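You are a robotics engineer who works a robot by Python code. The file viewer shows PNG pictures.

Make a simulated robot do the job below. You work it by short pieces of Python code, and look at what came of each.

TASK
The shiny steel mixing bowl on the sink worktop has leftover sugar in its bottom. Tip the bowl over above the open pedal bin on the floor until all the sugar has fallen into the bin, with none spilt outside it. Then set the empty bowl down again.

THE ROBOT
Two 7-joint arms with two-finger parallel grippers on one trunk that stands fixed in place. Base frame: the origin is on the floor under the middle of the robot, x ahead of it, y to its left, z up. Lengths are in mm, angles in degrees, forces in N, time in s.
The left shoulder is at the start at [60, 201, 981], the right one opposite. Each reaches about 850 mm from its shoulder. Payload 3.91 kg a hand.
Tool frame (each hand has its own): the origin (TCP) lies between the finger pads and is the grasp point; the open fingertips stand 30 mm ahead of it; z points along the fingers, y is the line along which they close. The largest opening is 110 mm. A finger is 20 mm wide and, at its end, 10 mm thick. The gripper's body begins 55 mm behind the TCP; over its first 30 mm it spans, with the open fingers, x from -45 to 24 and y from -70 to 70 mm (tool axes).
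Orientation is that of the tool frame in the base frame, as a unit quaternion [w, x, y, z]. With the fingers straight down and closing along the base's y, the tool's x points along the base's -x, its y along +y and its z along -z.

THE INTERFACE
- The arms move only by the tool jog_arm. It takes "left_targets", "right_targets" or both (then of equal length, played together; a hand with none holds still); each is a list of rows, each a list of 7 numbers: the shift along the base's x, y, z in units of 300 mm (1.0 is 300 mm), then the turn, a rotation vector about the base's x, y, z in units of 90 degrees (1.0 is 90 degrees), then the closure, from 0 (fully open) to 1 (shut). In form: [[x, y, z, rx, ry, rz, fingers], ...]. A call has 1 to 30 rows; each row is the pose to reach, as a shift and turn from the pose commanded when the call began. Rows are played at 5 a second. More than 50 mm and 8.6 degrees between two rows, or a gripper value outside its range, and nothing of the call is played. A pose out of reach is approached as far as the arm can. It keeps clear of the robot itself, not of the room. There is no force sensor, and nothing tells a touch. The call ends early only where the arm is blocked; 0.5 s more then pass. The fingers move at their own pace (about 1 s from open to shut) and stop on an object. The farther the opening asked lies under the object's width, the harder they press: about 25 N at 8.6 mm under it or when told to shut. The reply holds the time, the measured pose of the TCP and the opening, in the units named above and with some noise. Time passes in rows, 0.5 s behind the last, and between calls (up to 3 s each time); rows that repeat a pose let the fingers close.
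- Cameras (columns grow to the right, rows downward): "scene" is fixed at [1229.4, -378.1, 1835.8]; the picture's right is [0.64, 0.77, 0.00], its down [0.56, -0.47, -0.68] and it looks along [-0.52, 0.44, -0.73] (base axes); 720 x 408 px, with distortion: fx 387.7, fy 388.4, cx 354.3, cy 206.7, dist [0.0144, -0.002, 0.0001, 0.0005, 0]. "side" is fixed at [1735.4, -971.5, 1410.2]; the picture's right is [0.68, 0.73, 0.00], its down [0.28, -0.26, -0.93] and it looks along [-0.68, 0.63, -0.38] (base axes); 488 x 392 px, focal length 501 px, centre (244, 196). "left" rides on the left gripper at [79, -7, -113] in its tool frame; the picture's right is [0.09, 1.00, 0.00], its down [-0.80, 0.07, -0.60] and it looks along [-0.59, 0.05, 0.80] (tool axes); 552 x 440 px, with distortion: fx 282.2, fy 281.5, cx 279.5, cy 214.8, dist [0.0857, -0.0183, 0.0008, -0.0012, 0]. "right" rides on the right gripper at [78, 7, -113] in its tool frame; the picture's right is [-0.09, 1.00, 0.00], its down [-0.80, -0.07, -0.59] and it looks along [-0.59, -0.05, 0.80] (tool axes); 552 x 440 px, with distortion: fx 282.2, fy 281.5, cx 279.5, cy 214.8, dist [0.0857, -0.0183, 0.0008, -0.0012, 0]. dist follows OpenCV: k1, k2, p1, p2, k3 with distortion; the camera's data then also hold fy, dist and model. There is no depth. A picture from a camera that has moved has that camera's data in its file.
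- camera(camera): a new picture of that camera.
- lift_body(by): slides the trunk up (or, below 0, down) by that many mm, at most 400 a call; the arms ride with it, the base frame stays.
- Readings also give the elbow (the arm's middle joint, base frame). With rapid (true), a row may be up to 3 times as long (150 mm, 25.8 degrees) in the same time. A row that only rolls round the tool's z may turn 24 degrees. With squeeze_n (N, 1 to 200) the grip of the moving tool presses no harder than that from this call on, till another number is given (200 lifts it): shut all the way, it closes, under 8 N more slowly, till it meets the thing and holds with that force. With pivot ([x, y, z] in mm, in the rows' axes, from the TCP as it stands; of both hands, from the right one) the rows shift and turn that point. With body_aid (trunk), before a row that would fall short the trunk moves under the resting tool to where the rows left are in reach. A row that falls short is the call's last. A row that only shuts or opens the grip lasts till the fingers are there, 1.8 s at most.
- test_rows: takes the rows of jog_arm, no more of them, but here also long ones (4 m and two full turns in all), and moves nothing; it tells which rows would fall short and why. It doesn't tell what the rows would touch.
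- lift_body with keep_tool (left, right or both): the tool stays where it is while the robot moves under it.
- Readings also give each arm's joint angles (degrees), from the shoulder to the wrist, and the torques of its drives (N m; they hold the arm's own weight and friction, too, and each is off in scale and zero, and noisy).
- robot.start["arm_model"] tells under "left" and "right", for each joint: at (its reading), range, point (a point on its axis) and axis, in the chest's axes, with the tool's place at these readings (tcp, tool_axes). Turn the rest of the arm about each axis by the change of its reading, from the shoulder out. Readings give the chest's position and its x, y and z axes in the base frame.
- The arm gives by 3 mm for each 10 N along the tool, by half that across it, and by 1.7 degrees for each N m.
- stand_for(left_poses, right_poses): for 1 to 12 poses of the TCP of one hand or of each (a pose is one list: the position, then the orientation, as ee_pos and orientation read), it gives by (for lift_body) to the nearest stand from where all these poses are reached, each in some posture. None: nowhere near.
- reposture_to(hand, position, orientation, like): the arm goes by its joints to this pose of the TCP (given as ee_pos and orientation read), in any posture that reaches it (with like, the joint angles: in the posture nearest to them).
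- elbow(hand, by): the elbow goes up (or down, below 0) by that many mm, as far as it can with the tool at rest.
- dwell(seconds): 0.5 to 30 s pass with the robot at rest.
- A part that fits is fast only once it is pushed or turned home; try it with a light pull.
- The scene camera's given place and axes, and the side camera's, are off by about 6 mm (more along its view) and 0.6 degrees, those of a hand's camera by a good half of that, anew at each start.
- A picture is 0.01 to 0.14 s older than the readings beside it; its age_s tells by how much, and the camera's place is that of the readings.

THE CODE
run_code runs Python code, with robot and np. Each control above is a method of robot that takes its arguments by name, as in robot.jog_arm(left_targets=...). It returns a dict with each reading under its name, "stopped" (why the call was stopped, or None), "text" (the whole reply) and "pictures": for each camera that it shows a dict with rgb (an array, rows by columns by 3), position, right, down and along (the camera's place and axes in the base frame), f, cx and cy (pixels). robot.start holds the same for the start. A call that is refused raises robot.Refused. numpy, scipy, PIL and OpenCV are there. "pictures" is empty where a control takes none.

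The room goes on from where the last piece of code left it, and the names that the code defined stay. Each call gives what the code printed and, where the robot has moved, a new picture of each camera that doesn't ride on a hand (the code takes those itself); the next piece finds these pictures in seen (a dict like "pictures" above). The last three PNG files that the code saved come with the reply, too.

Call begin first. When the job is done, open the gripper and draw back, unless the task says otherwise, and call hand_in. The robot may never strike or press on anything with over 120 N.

Request:
begin()

```text
The code runs in /workdir/runs/start0.
t: 0.0
left_ee_pos: [337.8, 470.8, 1165.9]
left_orientation: [0.0, 0.0, 1.0, -0.001]
left_finger_gap: 110.0
left_joint angles: [22.1, 2.2, -0.9, 64.8, -19.0, 104.2, -29.2]
left_joint torques: [-2.08, -7.12, 0.67, -3.77, -0.08, -0.02, 0.07]
left_elbow: [72.2, 322.0, 1296.4]
right_ee_pos: [376.0, 34.2, 1223.2]
right_orientation: [0.001, 0.0, 1.0, -0.001]
right_finger_gap: 109.9
right_joint angles: [-48.6, 32.2, 2.8, 47.7, -15.4, 115.1, 46.4]
right_joint torques: [-2.45, -10.12, 0.95, -6.43, -0.01, -0.04, 0.05]
right_elbow: [180.4, -173.0, 1295.3]
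trunk travel left (down, up): [-425.0, 165.0]
chest position: [0.6, 0.8, 980.5]
chest axes: [[1.0, 0.0002, -0.0013], [-0.0002, 1.0, -0.0011], [0.0013, 0.0011, 1.0]]
at 0 s; pictures: scene, side
```

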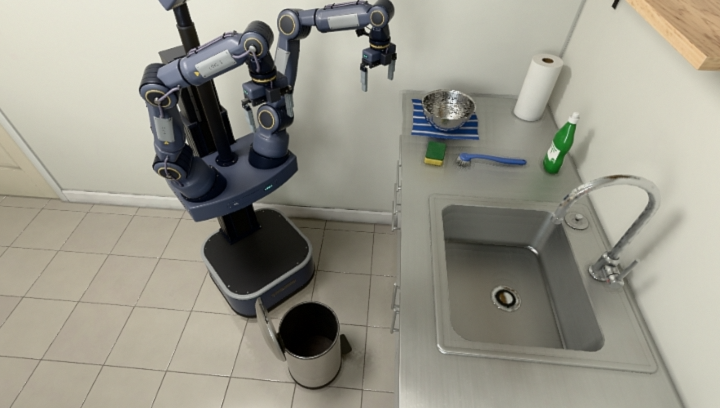

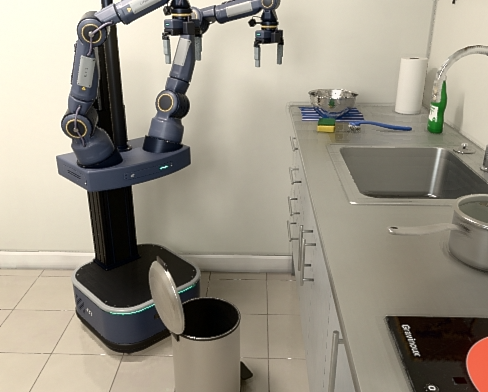

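```python
from PIL import Image
import cv2, json
print(robot.start.keys())
print(robot.start['arm_model'])
def save(pic,name,scale=1,crop=None):
    im=Image.fromarray(pic['rgb'])
    if crop: im=im.crop(crop)
    im=im.resize((int(im.width*scale),int(im.height*scale)),Image.LANCZOS)
    im.save(name)
P=robot.start['pictures']
for k,v in P.items(): print(k,{a:b for a,b in v.items() if a!='rgb'})
save(P['scene'],'a.png',5,(390,50,590,190))
l=robot.camera(camera='left'); r=robot.camera(camera='right')
print(l['text'])
L0=l['pictures']['left'];R0=r['pictures']['right']
print({a:b for a,b in L0.items() if a!='rgb'})
save(L0,'b.png',1.5);save(R0,'c.png',1.5)
```

```text
dict_keys(['stopped', 'text', 't', 'left_ee_pos', 'left_orientation', 'left_finger_gap', 'left_joint angles', 'left_joint torques', 'left_elbow', 'right_ee_pos', 'right_orientation', 'right_finger_gap', 'right_joint angles', 'right_joint torques', 'right_elbow', 'trunk travel left (down, up)', 'chest position', 'chest axes', 'pictures', 'arm_model'])
{'left': {'at': [22.09, 2.15, -0.95, 64.75, -18.95, 104.17, -29.16], 'range': [[-129.0, 129.0], [-84.0, 118.0], [-147.0, 147.0], [2.0, 152.0], [-164.0, 164.0], [-115.0, 115.0], [-172.0, 172.0]], 'point': [[58.9, 145.3, -150.7], [58.7, 200.3, 0.5], [62.1, 236.3, 95.3], [70.1, 320.3, 316.3], [154.6, 367.4, 340.9], [334.1, 467.6, 393.3], [334.2, 467.7, 323.3]], 'axis': [[-0.0012, 0.3419, 0.9398], [-0.3757, 0.8707, -0.3173], [-0.0336, -0.3549, -0.9343], [-0.391, 0.865, -0.3145], [-0.8463, -0.4722, -0.2467], [-0.4874, 0.8732, 0.0002], [-0.0016, -0.0012, 1.0]], 'slides': [False, False, False, False, False, False, False], 'tcp': [334.5, 467.9, 188.3], 'tool_axes': [[-1.0, -0.0002, -0.0016], [-0.0002, 1.0, 0.0012], [0.0016, 0.0012, -1.0]]}, 'right': {'at': [-48.58, 32.19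, 2.77, 47.71, -15.4, 115.15, 46.37], 'range': [[-129.0, 129.0], [-84.0, 118.0], [-147.0, 147.0], [2.0, 152.0], [-164.0, 164.0], [-115.0, 115.0], [-172.0, 172.0]], 'point': [[58.9, -147.1, -151.0], [58.7, -202.5, 0.1], [94.4, -194.0, 94.6], [177.5, -174.1, 315.3], [239.7, -108.7, 358.0], [372.0, 30.1, 448.7], [372.2, 30.3, 378.7]], 'axis': [[0.0012, 0.3439, -0.939], [-0.7501, 0.6213, 0.2266], [0.3513, 0.084, 0.9325], [-0.7764, 0.5829, 0.2399], [0.6235, 0.6544, 0.4277], [-0.724, 0.6898, -0.0001], [0.0022, 0.0022, -1.0]], 'slides': [False, False, False, False, False, False, False], 'tcp': [372.5, 30.6, 243.7], 'tool_axes': [[-1.0, -0.0003, -0.0022], [-0.0003, 1.0, 0.0022], [0.0022, 0.0022, -1.0]]}}
scene {'position': array([1229.4, -378.1, 1835.8]), 'right': array([0.6435, 0.7654, 0.    ]), 'down': array([ 0.5606, -0.4713, -0.6809]), 'along': array([-0.5212,  0.4382, -0.7324]), 'f': 387.7, 'cx': 354.3, 'cy': 206.7, 'fy': 388.4, 'dist': array([ 0.0144, -0.002 ,  0.0001,  0.0005,  0.    ]), 'model': 'radial', 'age_s': 0.026}
right {'position': array([ 296.8,   39.6, 1335.4]), 'right': array([8.770e-02, 9.962e-01, 3.000e-04]), 'down': array([ 0.8009, -0.0708,  0.5947]), 'along': array([ 0.5925, -0.052 , -0.8039]), 'f': 282.2, 'cx': 279.5, 'cy': 214.8, 'fy': 281.5, 'dist': array([ 0.0857, -0.0183,  0.0008, -0.0012,  0.    ]), 'model': 'radial', 'age_s': 0.026}
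left {'position': array([ 258.9,  464.4, 1279.7]), 'right': array([-0.0885,  0.9961, -0.0011]), 'down': array([0.8007, 0.0718, 0.5947]), 'along': array([ 0.5924,  0.0518, -0.8039]), 'f': 282.2, 'cx': 279.5, 'cy': 214.8, 'fy': 281.5, 'dist': array([ 0.0857, -0.0183,  0.0008, -0.0012,  0.    ]), 'model': 'radial', 'age_s': 0.02}
side {'position': array([1735.4, -971.5, 1410.2]), 'right': array([0.6838, 0.7297, 0.    ]), 'down': array([ 0.2751, -0.2578, -0.9262]), 'along': array([-0.6758,  0.6333, -0.377 ]), 'f': 501.3, 'cx': 244.0, 'cy': 196.0, 'age_s': 0.044}
taken
{'position': array([ 258.9,  464.4, 1279.7]), 'right': array([-0.0885,  0.9961, -0.0011]), 'down': array([0.8007, 0.0718, 0.5947]), 'along': array([ 0.5924,  0.0518, -0.8039]), 'f': 282.2, 'cx': 279.5, 'cy': 214.8, 'fy': 281.5, 'dist': array([ 0.0857, -0.0183,  0.0008, -0.0012,  0.    ]), 'model': 'radial', 'age_s': 0.02}
at 0 s; pictures: a.png, b.png, c.png
```

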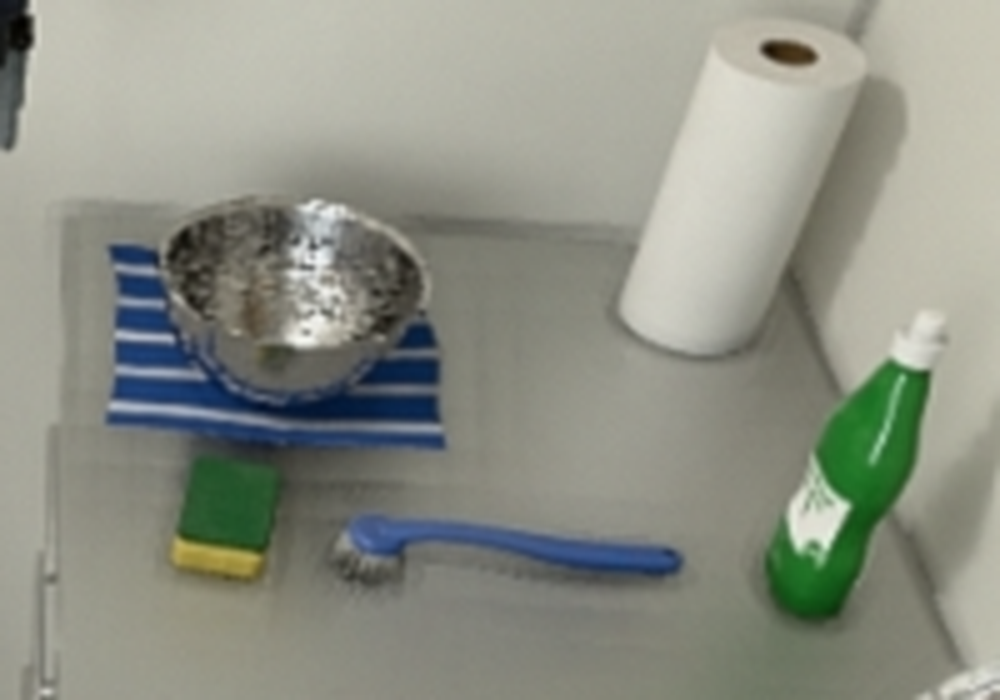

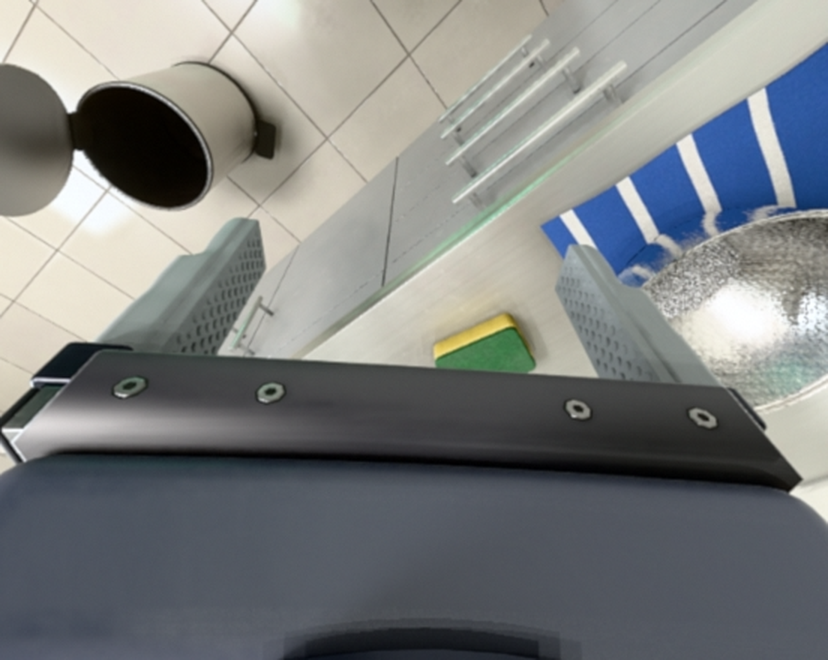

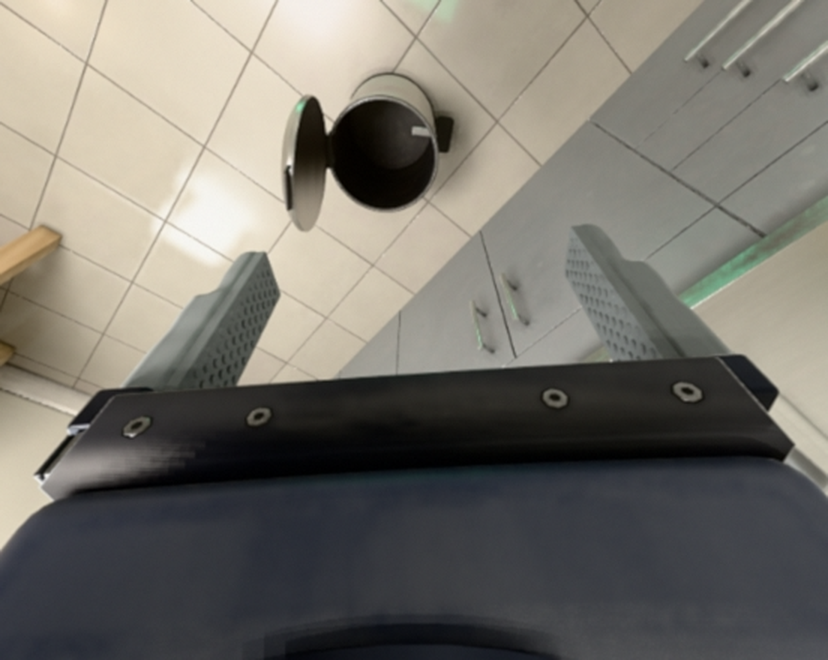

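```python
from scipy.spatial.transform import Rotation as Rot
from scipy.optimize import least_squares
def Kd(p):
    K=np.array([[p['f'],0,p['cx']],[0,p.get('fy',p['f']),p['cy']],[0,0,1.]]); d=np.array(p.get('dist',np.zeros(5)),float); return K,d
def RM(p):
    M=np.array([p['right'],p['down'],p['along']],float)
    u,s,vt=np.linalg.svd(M); return u@vt
def ray(p,uv):
    K,d=Kd(p); n=cv2.undistortPoints(np.array([[uv]],float),K,d)[0,0]
    v=RM(p).T@np.array([n[0],n[1],1]); return np.array(p['position'],float),v/np.linalg.norm(v)
def proj(p,X):
    X=np.atleast_2d(np.array(X,float)); K,d=Kd(p)
    c=(X-np.array(p['position']))@RM(p).T
    return cv2.projectPoints(c,np.zeros(3),np.zeros(3),K,d)[0][:,0]
def onz(p,uv,z):
    o,v=ray(p,uv); return o+v*(z-o[2])/v[2]
def tri(*obs):
    A=np.zeros((3,3));b=np.zeros(3)
    for p,uv in obs:
        o,v=ray(p,uv); M=np.eye(3)-np.outer(v,v);A+=M;b+=M@o
    X=np.linalg.solve(A,b)
    return X,[np.round(proj(p,X)[0]-uv,1) for p,uv in obs]
np.set_printoptions(precision=1,suppress=True)
S0=P['scene'];D0=P['side']
save(D0,'a.png',8,(285,70,405,145))
save(S0,'b.png',7,(245,285,365,400))
save(R0,'c.png',6,(175,35,315,165))
print(tri((S0,(449,103)),(D0,(333,93))))
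print(tri((S0,(309,329)),(D0,(207,318)),(R0,(256,102)),(L0,(96,97))))
```

```text
(array([ 468.4,  726.7, 1022.5]), [array([-1., -0.]), array([ 0.9, -0.1])])
(array([558.8, -62.2, 340.6]), [array([-1.2, -1.1]), array([-2.8,  0.2]), array([0. , 1.6]), array([4.9, 2.7])])
at 0 s; pictures: a.png, b.png, c.png
```

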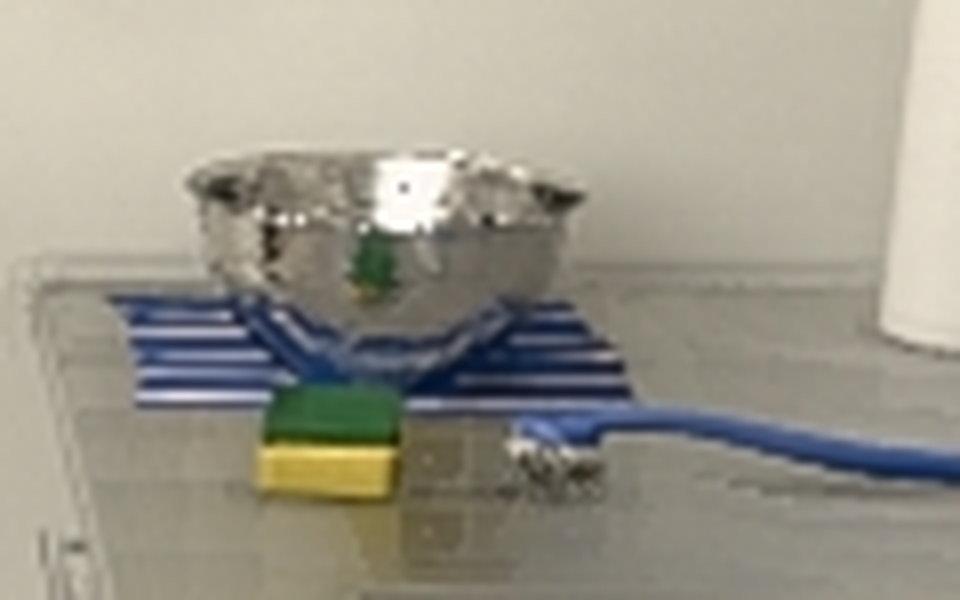

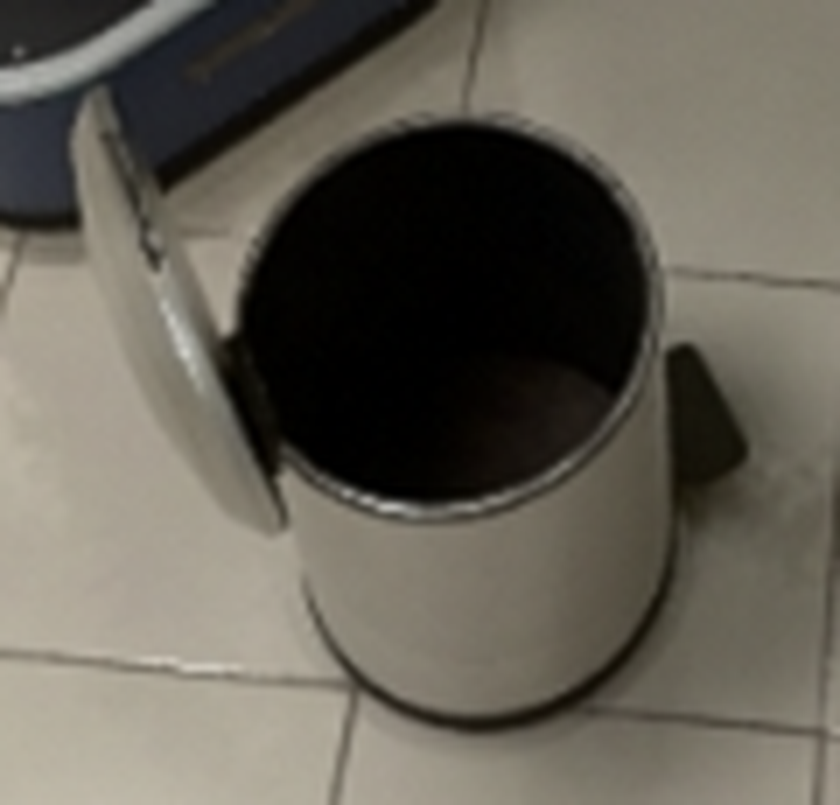

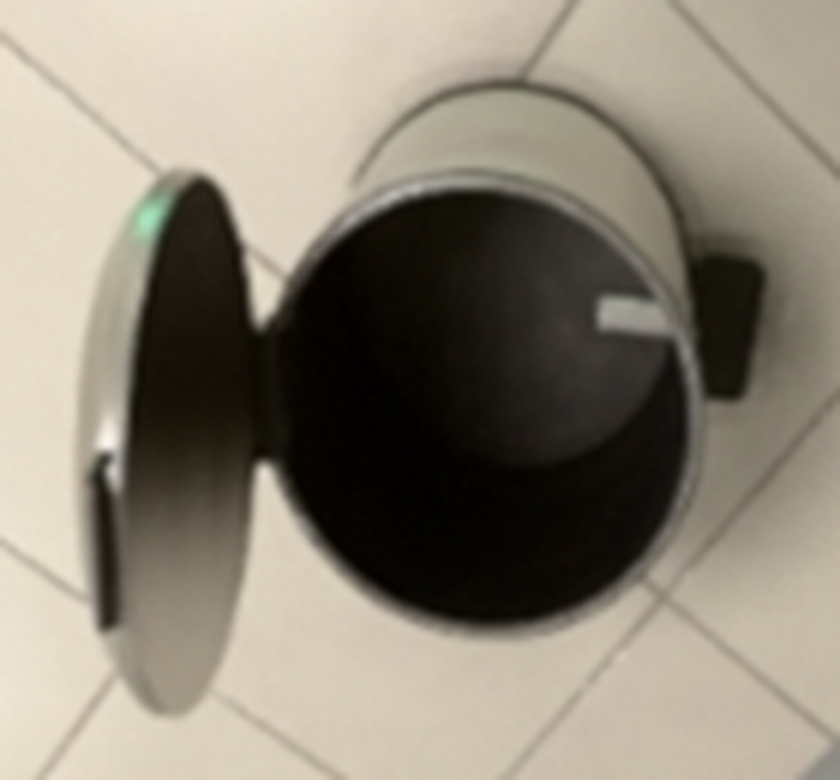

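```python
def sc(u,v): return (390+(u+.5)/5-.5,50+(v+.5)/5-.5)
def sd(u,v): return (285+(u+.5)/8-.5,70+(v+.5)/8-.5)
for n,a,b in [('cloth FL',sc(107,421),sd(137,412)),('cloth FR',sc(446,449),sd(636,408)),('cloth BL',sc(108,246),sd(107,297)),('corner',sc(60,208),sd(25,275)),('sponge',sc(172,540),sd(258,446))]:
    print(n,tri((S0,a),(D0,b)))
print(tri((S0,sc(107,421)),(D0,sd(137,412)),(L0,(541/1.5,226/1.5))))
def fitcircle(obs,x0):
    def res(x):
        out=[]
        for p,pts in obs:
            th=np.linspace(0,2*np.pi,1440)
            C=proj(p,np.c_[x[0]+x[3]*np.cos(th),x[1]+x[3]*np.sin(th),np.full_like(th,x[2])])
            for uv in pts:
                i=np.argmin(np.linalg.norm(C-uv,axis=1)); t=C[(i+1)%1439]-C[i-1 if i else -2]; t/=np.linalg.norm(t)
                d=np.array(uv)-C[i]; out.append(d[0]*t[1]-d[1]*t[0])
        return np.array(out)
    s=least_squares(res,x0,diff_step=1e-3); return s.x,s.fun
cr=lambda x0,y0,s,pts:[(x0+(u+.5)/s-.5,y0+(v+.5)/s-.5) for u,v in pts]
binS=cr(245,285,7,[(460,112),(600,165),(665,300),(620,435),(430,522),(300,470),(250,255),(330,155)])
binR=cr(175,35,6,[(460,172),(600,215),(705,410),(650,575),(490,640),(340,565),(320,245)])
binL=[(u/1.5,v/1.5) for u,v in [(115,81),(180,112),(212,170),(165,209),(100,175),(78,105)]]
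print(fitcircle([(S0,binS),(R0,binR),(L0,binL)],[558,-62,340,110]))
bowlS=[sc(*a) for a in [(160,262),(200,214),(290,195),(380,222),(432,285),(390,335),(310,350),(210,325)]]
bowlD=[sd(*a) for a in [(185,182),(585,197),(380,153),(390,230),(270,218),(500,222)]]
bowlL=[(u/1.5,v/1.5) for u,v in [(815,210),(740,224),(680,255),(645,287),(800,400)]]
print(fitcircle([(S0,bowlS),(D0,bowlD),(L0,bowlL)],[468,727,1020,100]))
print('lid top',tri((S0,cr(245,285,7,[(140,220)])[0]),(R0,cr(175,35,6,[(105,545)])[0])))
for uv in [(64,200),(390,222),(200,209)]: print(onz(S0,uv,0))
```

```text
cloth FL (array([419.9, 589.5, 917.9]), [array([-0.5, -0. ]), array([0.5, 0. ])])
cloth FR (array([619.1, 745.2, 930.1]), [array([-1.3, -0. ]), array([ 1.2, -0.2])])
cloth BL (array([252.7, 758.8, 926.7]), [array([-0.8, -0.1]), array([0.7, 0. ])])
corner (array([181.3, 770. , 926.8]), [array([-1. , -0.1]), array([1., 0.])])
sponge (array([571.1, 497.9, 943.6]), [array([-0.3, -0. ]), array([ 0.3, -0. ])])
(array([413.9, 593.1, 913.5]), [array([-1.1, -0.2]), array([-0.1,  0.7]), array([2.1, 3.1])])
(array([563.3, -64.5, 350.3, 123. ]), array([-0.1, -0.2, -1.4, -2. , -0.7,  0.8,  0.9,  0.4, -0.3, -0.2,  0. ,
       -0.3,  0.3,  1.5,  0.8, -1. ,  1.5,  1.1,  1.3, -0.2, -1.3]))
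(array([ 450.5,  740.4, 1008.4,  104.7]), array([ 2.7,  1.8, -0.4, -0.6, -2.2, -1.5, -0.9,  0.3, -1.3, -1.2, -2.1,
        1.9,  2.2,  2.5,  0.6, -1.5, -1.1,  0.9,  2.1]))
lid top (array([ 536. , -207.7,  589.9]), [array([-1.2,  0.1]), array([1.6, 0.6])])
[-1342.6  -692.2    -0. ]
[165.8 807.    0. ]
[-699.1  -50.9    0. ]
at 0 s; pictures: none, as the robot has not moved
```

```python
def q2R(q): return Rot.from_quat([q[1],q[2],q[3],q[0]])
def R2q(R): x,y,z,w=R.as_quat(); return [float(w),float(x),float(y),float(z)]
RD=q2R([0,0,1,0])
def Rz(a): return Rot.from_euler('z',a,degrees=True)
def RV(ax,a): ax=np.array(ax,float); return Rot.from_rotvec(ax/np.linalg.norm(ax)*np.radians(a))
last=robot.start
CMD={h:[np.array(last[h+'_ee_pos'],float),q2R(last[h+'_orientation']),0.0] for h in('left','right')}
def sync(h,r=None):
    r=r or last; CMD[h][0]=np.array(r[h+'_ee_pos'],float); CMD[h][1]=q2R(r[h+'_orientation'])
def show(r,h='left'):
    print('t',r['t'],'stopped',r['stopped'],h,r[h+'_ee_pos'],r[h+'_orientation'],'gap',r[h+'_finger_gap'],'\n  q',r[h+'_joint angles'],'tq',r[h+'_joint torques'],'elbow',r[h+'_elbow'],'chest',r['chest position'])
def mkrows(h,poses):
    p0,R0_,g0=CMD[h]
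    return [[*map(float,(p-p0)/300),*map(float,(R*R0_.inv()).as_rotvec()/(np.pi/2)),float(g)] for p,R,g in poses]
def play(h,poses,**kw):
    global last
    for i in range(0,len(poses),30):
        ch=poses[i:i+30]
        r=robot.jog_arm(**{h+'_targets':mkrows(h,ch)},**kw); last=r
        CMD[h]=[np.array(ch[-1][0],float),ch[-1][1],ch[-1][2]]
        e=np.linalg.norm(np.array(r[h+'_ee_pos'])-CMD[h][0]); ea=np.degrees((q2R(r[h+'_orientation'])*CMD[h][1].inv()).magnitude())
        if r['stopped'] or e>8 or ea>4:
            print('!! short',e,ea,r['text']); 
            if r['stopped']: sync(h)
            return r
    return r
def interp(h,p,R=None,g=None,v=25,w=5,smooth=True,start=None):
    p0,R0_,g0=start or CMD[h]; p=np.array(p,float); R=R0_ if R is None else R; g=g0 if g is None else g
    rv=(R*R0_.inv()).as_rotvec()
    k=1.5 if smooth else 1
    n=max(1,int(np.ceil(k*max(np.linalg.norm(p-p0)/v,np.degrees(np.linalg.norm(rv))/w))))
    ss=[(i+1)/n for i in range(n)]
    if smooth: ss=[3*s*s-2*s**3 for s in ss]
    return [(p0+(p-p0)*s,Rot.from_rotvec(rv*s)*R0_,g) for s in ss]
def move(h,p,R=None,g=None,v=35,w=7,**kw):
    r=play(h,interp(h,p,R,g,v,w),**kw); show(r,h); return r
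def lift(by,**kw):
    global last
    z0=last['chest position'][2]
    r=robot.lift_body(by=by,**kw); last=r
    for h in('left','right'):
        if kw.get('keep_tool') not in (h,'both'): sync(h)
    show(r); print(r['trunk travel left (down, up)']); return r
def cam(n): return robot.camera(camera=n)['pictures'][n]
lift(150)
move('left',[395,650,1210],Rz(45)*RD)
L1=cam('left'); save(L1,'a.png',2)
```

```text
t 2.3 stopped None left [337.1, 471.2, 1316.4] [0.0, 0.0, 1.0, -0.001] gap 110.0 
  q [19.8, 2.3, -3.3, 64.2, -18.8, 104.6, -29.3] tq [-2.32, -6.6, 1.18, -3.95, -0.18, 0.06, 0.08] elbow [72.1, 320.6, 1443.8] chest [1.6, 1.2, 1127.3]
[-575.0, 15.0]
t 5.3 stopped None left [395.1, 648.1, 1211.6] [-0.002, -0.382, 0.924, 0.001] gap 110.0 
  q [39.7, 32.6, -11.7, 31.6, -7.1, 101.0, -6.1] tq [-3.28, -13.72, -0.05, -4.24, -0.17, 0.05, 0.03] elbow [198.6, 408.1, 1361.5] chest [0.9, 1.4, 1130.8]
at 5 s; pictures: scene, side, a.png
```

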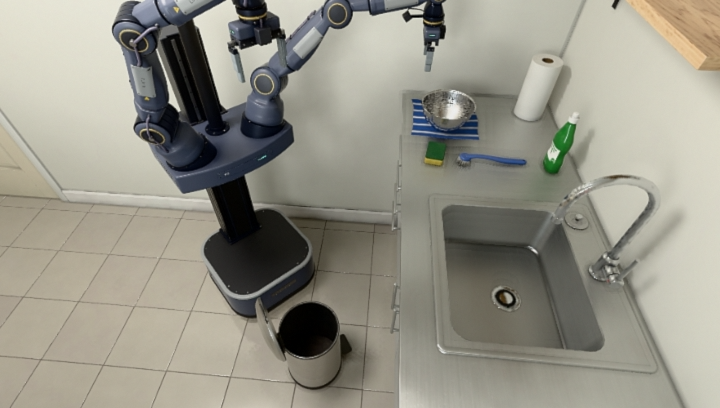

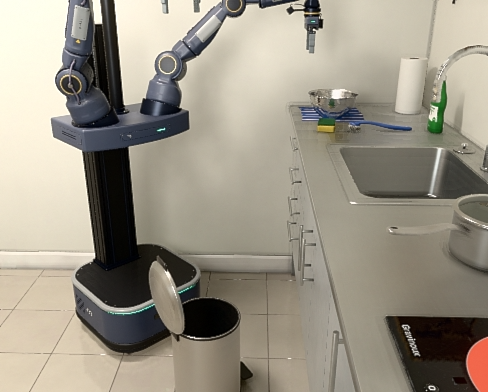

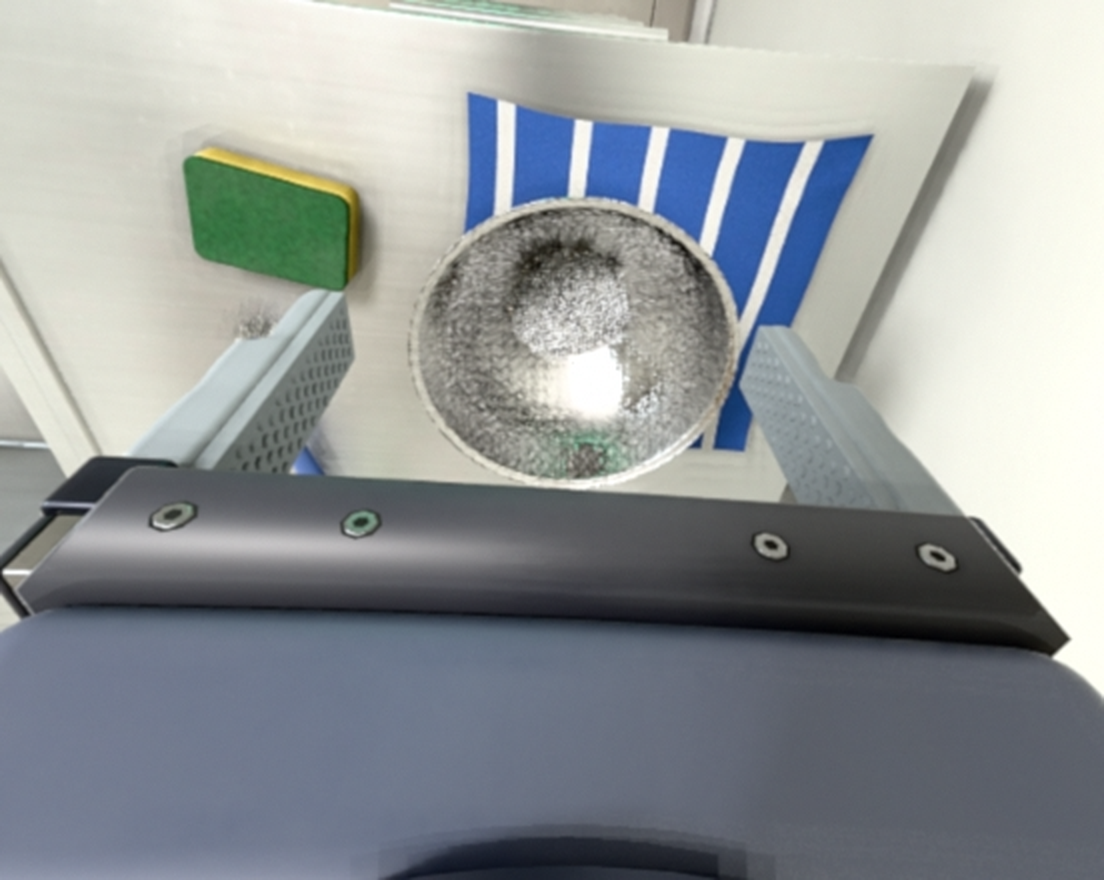

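```python
save(L1,'a.png',5,(195,85,385,255))
move('left',[420,680,1130],Rz(45)*RD)
L2=cam('left'); save(L2,'b.png',2); save(L2,'c.png',4,(160,30,420,260))
```

```text
t 6.5 stopped None left [421.6, 678.1, 1130.6] [-0.002, -0.382, 0.924, 0.0] gap 110.0 
  q [43.1, 42.1, -11.1, 28.2, -5.4, 94.6, -6.5] tq [-3.48, -15.72, -0.36, -3.84, -0.05, -0.1, -0.04] elbow [227.7, 432.8, 1313.0] chest [1.2, 1.6, 1130.8]
at 7 s; pictures: scene, side, a.png, b.png, c.png
```

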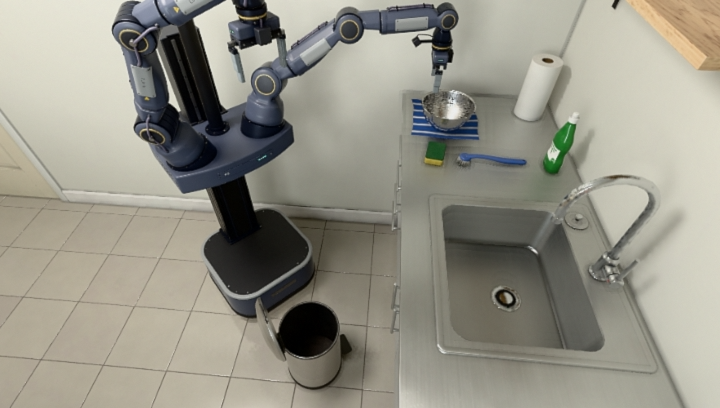

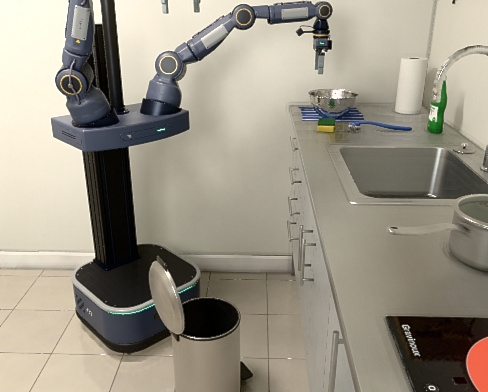

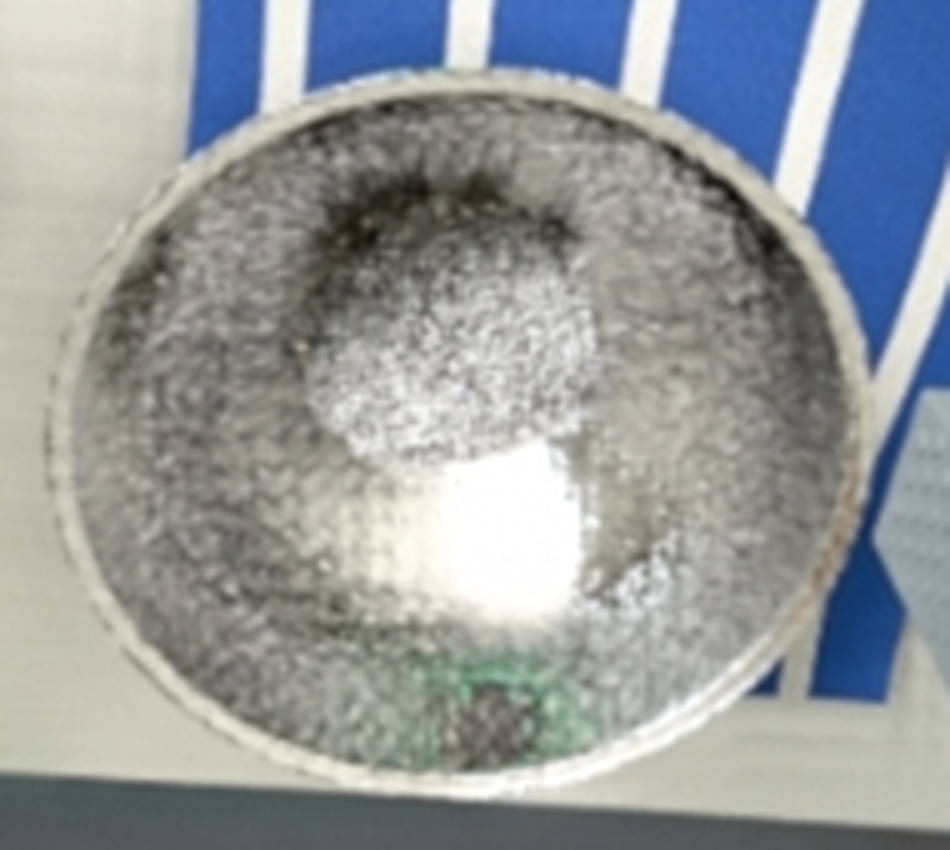

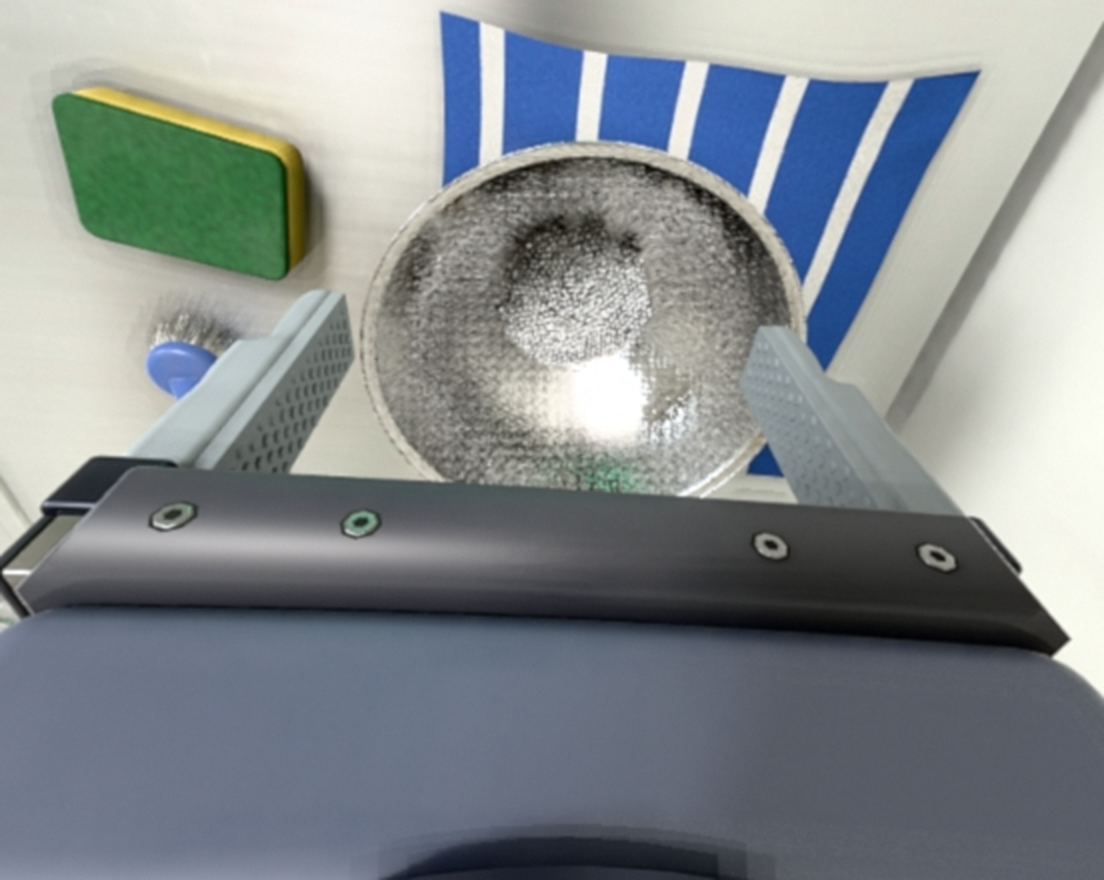

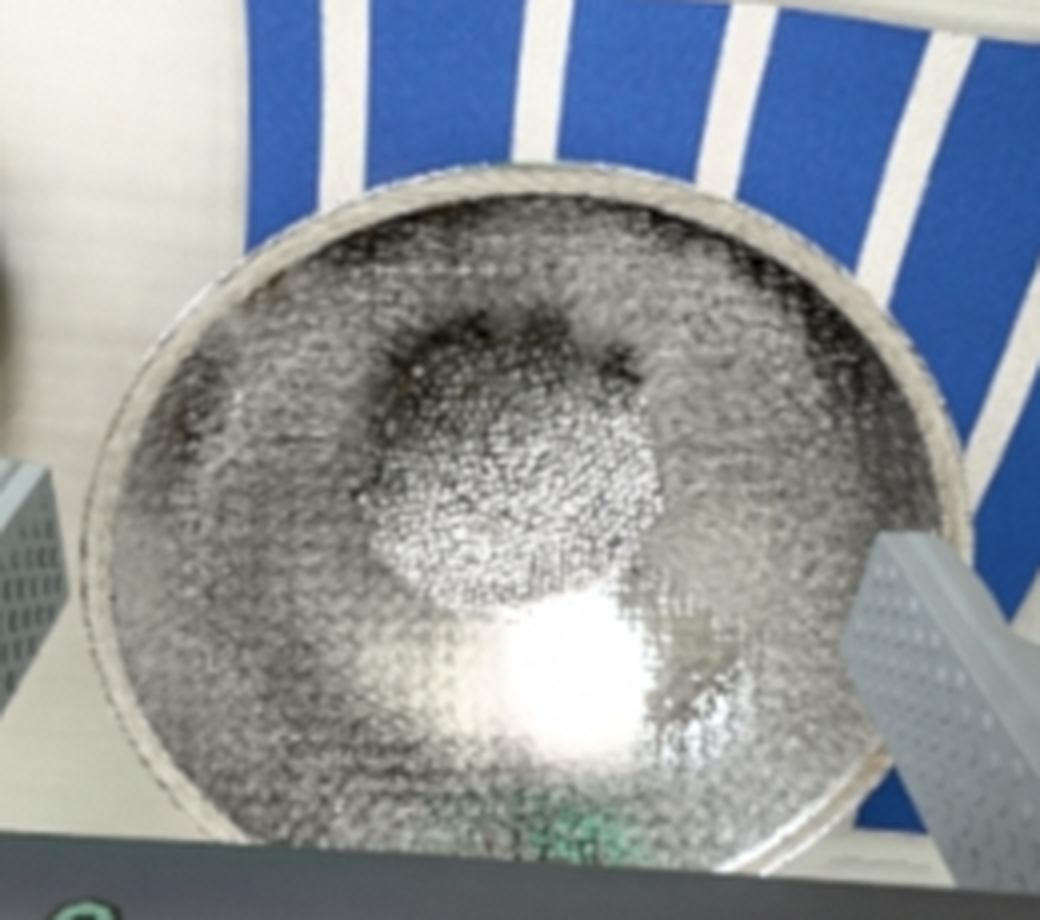

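```python
b1=cr(195,85,5,[(470,67),(670,103),(810,218),(875,420),(830,585),(700,720),(440,800),(220,740),(85,590),(47,440),(95,275),(190,160),(310,97)])
b2=cr(160,30,4,[(540,160),(740,198),(890,305),(965,470),(890,770),(770,873),(200,835),(115,715),(80,560),(130,385),(245,257),(370,188)])
print(fitcircle([(L1,b1),(L2,b2)],[460,735,1010,100]))
print(fitcircle([(L1,b1),(L2,b2),(S0,bowlS),(D0,bowlD)],[460,735,1010,100]))
h=lambda u,v:((u+.5)/2-.5,(v+.5)/2-.5)
print(tri((L1,h(469,92)),(L2,h(441,11)),(L0,(541/1.5,226/1.5))))
print(tri((L1,h(874,134)),(L2,h(981,70))))
print(tri((L1,h(744,451)),(L2,h(783,476))))
move('left',[440,705,1075],Rz(45)*RD)
L3=cam('left'); save(L3,'b.png',2); save(L3,'c.png',7,(210,70,350,200))
```

```text
(array([ 453.7,  736. , 1010.4,  103.9]), array([ 0.1, -1.4, -0.6,  1. ,  1.6,  1.7, -0.3, -1.3, -0.3, -0.6,  0.2,
       -0.5,  0.2,  0.5, -0.7, -1.4,  0.3, -0. ,  0.2, -1.6, -0.1,  0.3,
        1. ,  1.1,  0.4]))
(array([ 453.3,  735.5, 1012. ,  103.4]), array([-0.2, -1.6, -0.8,  1. ,  1.7,  1.9, -0.1, -1.1, -0.2, -0.5,  0.1,
       -0.6,  0. ,  0.4, -0.8, -1.4,  0.4,  0.3,  0.5, -1.2,  0.2,  0.5,
        1.1,  1.1,  0.3,  2.6,  1.8, -0.4, -0.8, -2.5, -1.8, -1.1,  0.2,
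       -0.8, -0.9, -1.6,  1.3,  1.5,  1.8]))
(array([413.4, 588.8, 910.1]), [array([1.3, 0.1]), array([ 1.1, -0.4]), array([-1.4,  1.5])])
(array([234.8, 772.1, 913.4]), [array([0.1, 0.3]), array([-0.1, -0.3])])
(array([423.4, 949.2, 914.6]), [array([ 0. , -0.1]), array([-0.1,  0.1])])
t 7.5 stopped None left [440.8, 700.8, 1076.1] [-0.001, -0.382, 0.924, 0.0] gap 110.0 
  q [46.0, 53.2, -10.5, 16.0, -4.2, 95.4, -7.2] tq [-3.64, -16.75, -0.14, -3.87, -0.07, -0.12, 0.04] elbow [245.4, 455.8, 1252.5] chest [1.3, 1.8, 1130.8]
at 7 s; pictures: scene, side, b.png, c.png
```

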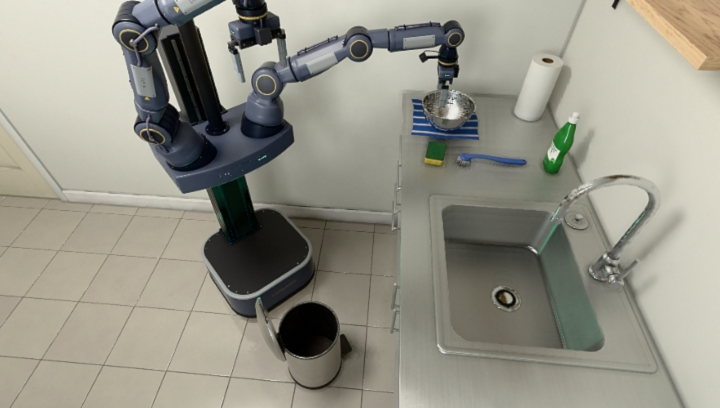

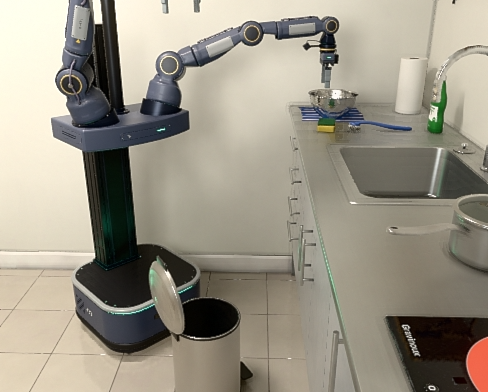

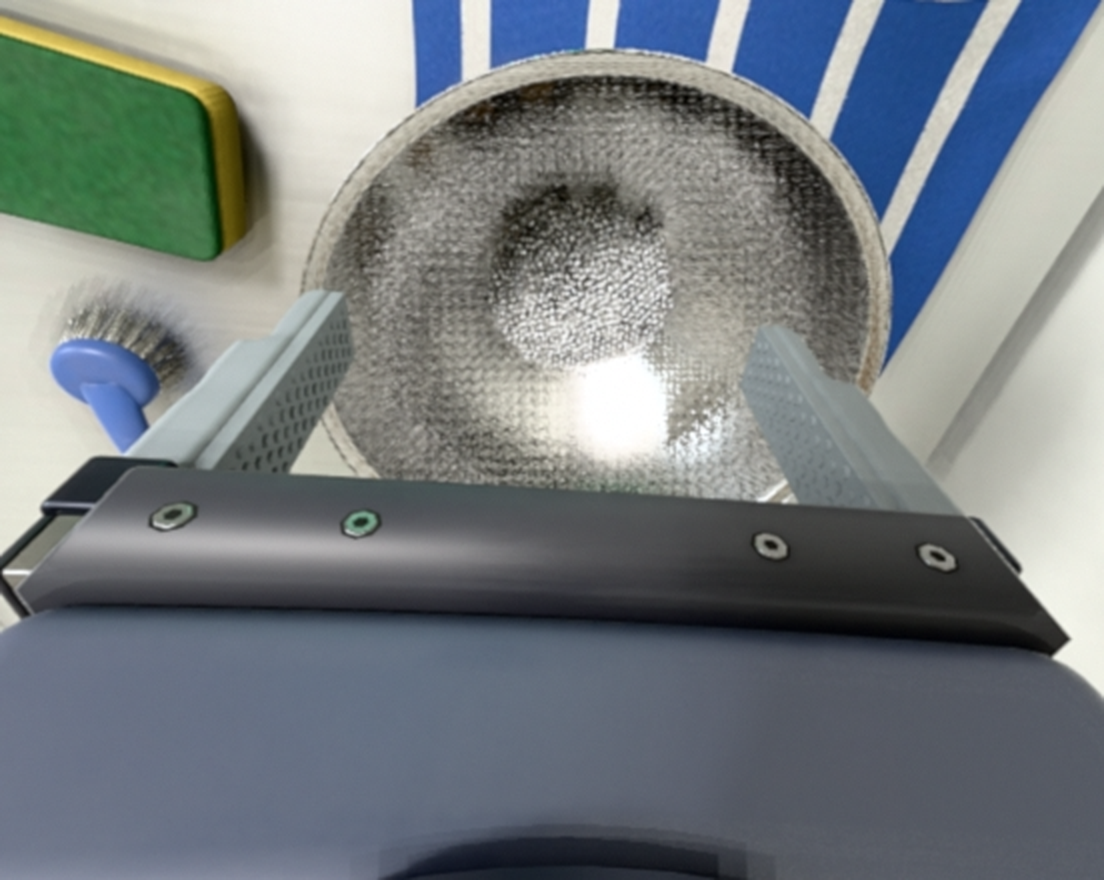

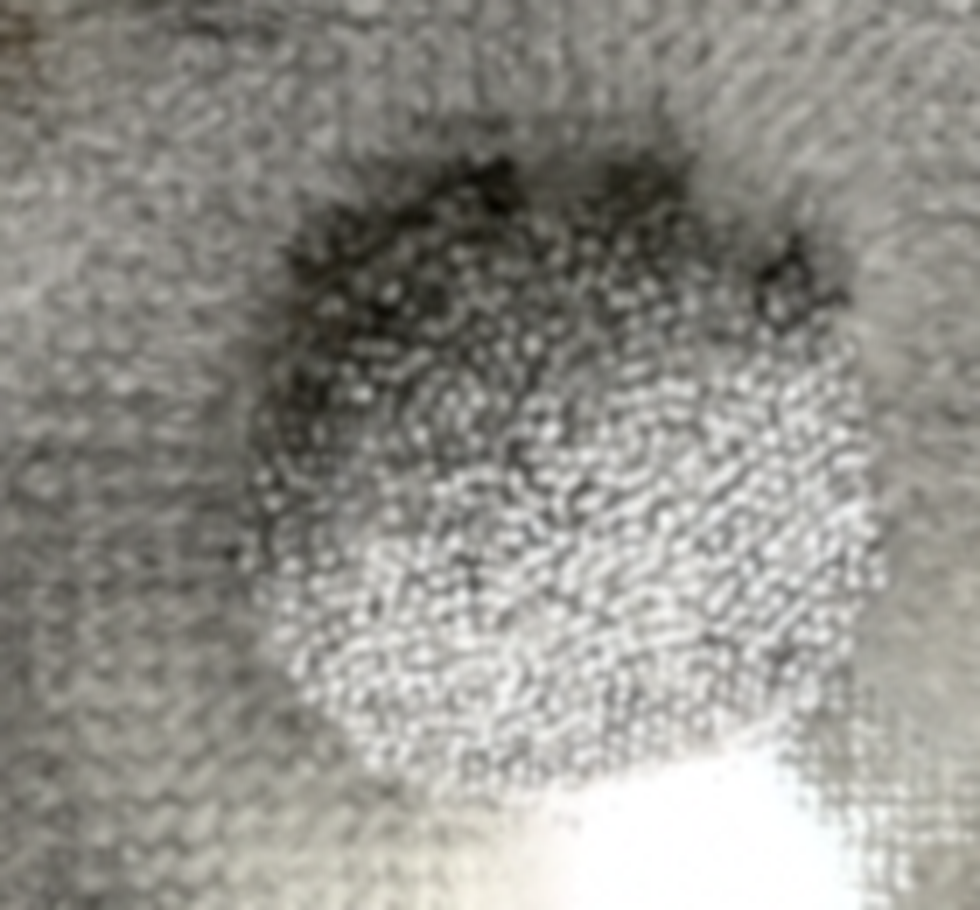

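```python
move('left',[380,620,1130],Rz(45)*RD)
AM=robot.start['arm_model']
def fk(h,q,chest=np.array([1,1,980.5]),full=False):
    m=AM[h]; R=np.eye(3);t=np.zeros(3);pts=[]
    for i in range(7):
        a=np.array(m['axis'][i]);p=np.array(m['point'][i]); pts.append(R@p+t+chest)
        Ri=Rot.from_rotvec(a/np.linalg.norm(a)*np.radians(q[i]-m['at'][i])).as_matrix()
        t=t+R@(p-Ri@p);R=R@Ri
    out=(R@np.array(m['tcp'])+t+chest,Rot.from_matrix(R@np.array(m['tool_axes']).T))
    return out+(np.array(pts),) if full else out
print(fk('left',last['left_joint angles'],np.array(last['chest position']))[0])
def ik(h,p,R,q0,cz,wq=0.02):
    rg=np.array(AM[h]['range']);ch=np.array([1,1,cz]);mid=rg.mean(1);hw=(rg[:,1]-rg[:,0])/2
    def res(q):
        pp,RR=fk(h,q,ch)
        return np.r_[pp-p,(RR*R.inv()).as_rotvec()*300,wq*(q-q0),1.0*((q-mid)/hw)**4]
    s=least_squares(res,np.clip(q0,rg[:,0]+1,rg[:,1]-1),bounds=(rg[:,0],rg[:,1]),max_nfev=40)
    return s.x,np.linalg.norm(s.fun[:6])
BC=np.array([453.5,735.5,1010.]); BIN=np.array([563.,-64.,350.])
ALPHA=18; 
def bowlR(uaz,th): return Rz(uaz)*RV([0,1,0],th)   # bowl frame: x toward lip, z up
# tool in bowl frame: tool -x = u-90deg  => tool x=+y_b, tool z=down tilted to +x
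a=np.radians(ALPHA); tz=np.array([np.sin(a),0,-np.cos(a)]); tx=np.array([0,1.,0]); ty=np.cross(tz,tx)
TB_R=Rot.from_matrix(np.c_[tx,ty,tz]); TB_p=np.array([-100.,0,0])+28*tz
def tool(c,uaz,th):
    B=bowlR(uaz,th); return np.array(c)+B.apply(TB_p),B*TB_R
q0=np.array(last['left_joint angles'])
for uaz in (54,70,90,105):
    print('pick',uaz,ik('left',*tool(BC,uaz,0),q0+[0,0,0,0,0,0,0],1130))
for cz in (560,680):
  for uaz in (90,120,150,180):
    q=np.array([-40,50,0,60,0,70,90.]); print('cz',cz,'uaz',uaz)
    for th in (0,30,60,90,120,140,155):
        c=BIN+[0,10,130]
        q,e=ik('left',*tool(c,uaz,th),q,cz)
        if th in(0,90,140,155): print('   ',th,q,round(e,1),fk('left',q,np.array([1,1,cz]),True)[2][[3,5]].ravel())
```

```text
t 9.1 stopped None left [376.7, 616.6, 1131.3] [-0.001, -0.382, 0.924, 0.001] gap 110.0 
  q [37.5, 24.1, -12.4, 61.2, -8.5, 80.0, -2.9] tq [-2.56, -12.03, 0.37, -4.14, 0.0, 0.02, 0.04] elbow [169.3, 385.7, 1393.6] chest [0.9, 1.3, 1130.8]
[ 375.4  615.3 1135. ]
pick 54 (array([ 54.3,  32.6,   5.8,  76.4, -25.2,  39.7, -73.2]), np.float64(0.012196404953102785))
pick 70 (array([ 44.2,  34.7,  -2.4,  74. , -28.1,  42.7, -50.9]), np.float64(0.007700670471532598))
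pick 90 (array([ 35.5,  40.8,  -9.9,  64.8, -27.3,  51.4, -28.7]), np.float64(0.003993505412277884))
pick 105 (array([ 32.2,  47.6, -14.1,  53. , -23.9,  60.9, -15.9]), np.float64(0.002534947810682205))
cz 560 uaz 90
    0 [-39.8  94.1 -14.5   2.  -15.5 107.3  36.1] 4.3 [ 318.7   -9.7  611.6  558.8 -205.6  648.1]
    90 [ 7.  54.5 33.8 75.  32.6 48.4 -9.1] 0.0 [332.6 299.9 733.9 562.9 114.3 634.8]
    140 [ 30.7  82.2  55.2  75.   50.2  66.7 -41.3] 0.0 [347.7 377.6 545.5 562.9 172.7 450.5]
    155 [ 31.2  91.8  57.2  70.1  53.3  77.4 -45.3] 0.0 [348.8 362.  490.9 562.9 157.4 392.8]
cz 560 uaz 120
    0 [-34.7  92.8 -11.6   2.  -13.3 107.9  61.8] 46.1 [ 337.3   15.2  611.1  594.2 -158.2  647.1]
    90 [17.1 53.5 52.2 95.  -9.1  2.7 36.9] 0.0 [319.2 344.9 722.7 478.8  91.7 634.8]
    140 [  43.7   91.6   67.6  102.1 -103.3  -36.    86.4] 0.1 [304.1 417.5 472.  449.5 142.3 450.5]
    155 [  41.5   96.    60.8   95.5 -109.   -57.9   88.1] 0.0 [311.7 398.6 451.7 457.2 129.  392.8]
cz 560 uaz 150
    0 [-28.6  90.9  -8.3   2.  -10.1 108.1  87.5] 62.8 [356.4  47.4 611.1 630.6 -96.9 647.2]
    90 [-42.8  41.5 -20.6 103.4  -4.7 -25.8  88.9] 0.0 [223.5 144.9 850.7 417.2  30.1 634.7]
    140 [ -29.8   63.3  -14.1  113.8   -9.6 -109.8   85.5] 0.0 [321.6 112.1 754.7 366.6  59.3 450.5]
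    155 [  -1.2   74.    14.7  106.1  -44.6 -115.    57.1] 0.0 [384.4 226.6 651.1 379.9  51.6 392.9]
cz 560 uaz 180
    0 [-22.5  88.9  -5.1   2.   -6.4 108.  113.2] 51.8 [371.9  82.  611.  660.4 -31.  647.1]
    90 [-82.   76.  -72.6  97.8   5.7  -5.3 139.5] 0.0 [105.  -75.9 748.5 394.7 -54.1 634.7]
    140 [-87.8 103.9 -63.4 105.9  75.2 -62.  107. ] 0.0 [  72.6 -134.5  596.5  336.3  -54.1  450.5]
    155 [-80.5 106.7 -56.7  99.   80.7 -85.  104.5] 0.0 [ 113.1 -132.   578.2  351.6  -54.1  392.8]
cz 680 uaz 90
    0 [-37.2 102.9 -13.7   5.  -16.   96.   39.2] 0.5 [ 322.1  -11.8  677.8  562.5 -208.4  648.4]
    90 [ 17.4  71.7  44.9  75.9  15.6  40.2 -12. ] 0.0 [365.8 327.9 748.  562.9 114.3 634.8]
    140 [ 34.1 100.3  59.   63.1  32.4  71.9 -39.9] 0.0 [335.4 355.7 560.5 562.9 172.7 450.5]
    155 [ 31.2 107.6  57.6  53.2  41.1  87.4 -43.2] 0.0 [335.7 323.  528.  562.9 157.4 392.9]
cz 680 uaz 120
    0 [-31.7 102.4 -11.6   2.  -13.3  98.3  63.3] 41.5 [ 340.5   13.4  672.1  598.7 -160.7  653.5]
    90 [ 22.3  70.1  50.6  96.  -26.8  -5.3  38.3] 0.0 [353.6 354.1 747.8 478.8  91.7 634.8]
    140 [ 35.   90.2  40.9  90.9 -99.4 -63.7  85.4] 0.0 [336.7 383.1 613.6 449.5 142.3 450.5]
    155 [  33.4   98.7   38.9   80.6 -105.   -81.6   87.9] 0.0 [338.7 356.8 570.  457.2 129.  392.8]
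cz 680 uaz 150
    0 [-25.6 100.3  -8.4   2.  -10.3  98.6  87.7] 58.0 [359.7  45.7 673.2 635.3 -99.4 655.8]
    90 [-35.8  57.3 -17.5 104.4  -5.1 -43.6  89.1] 0.0 [290.4 107.4 909.1 417.2  30.1 634.7]
    140 [ -11.3   82.2   -1.2  102.1  -27.6 -115.    70.6] 0.0 [388.  155.4 746.5 366.6  59.3 450.5]
    155 [   7.2   93.7   15.2   91.1  -58.7 -115.    54.4] 0.0 [394.4 233.3 646.  379.9  51.6 392.9]
cz 680 uaz 180
    0 [-19.3  98.4  -5.5   2.   -6.6  98.4 112. ] 47.1 [375.3  80.4 672.4 665.2 -33.3 654.3]
    90 [-78.3  91.4 -66.3  98.7  25.5 -15.8 133.5] 0.0 [ 128.2 -112.4  786.   394.7  -54.1  634.7]
    140 [-75.2 108.9 -46.5  94.6  77.1 -82.3 103.6] 0.0 [ 141.7 -126.6  683.3  336.3  -54.1  450.5]
    155 [ -68.   115.2  -44.5   84.1   80.1 -101.3  101.4] 0.0 [ 174.2 -114.4  642.2  351.6  -54.1  392.8]
at 9 s; pictures: scene, side
```

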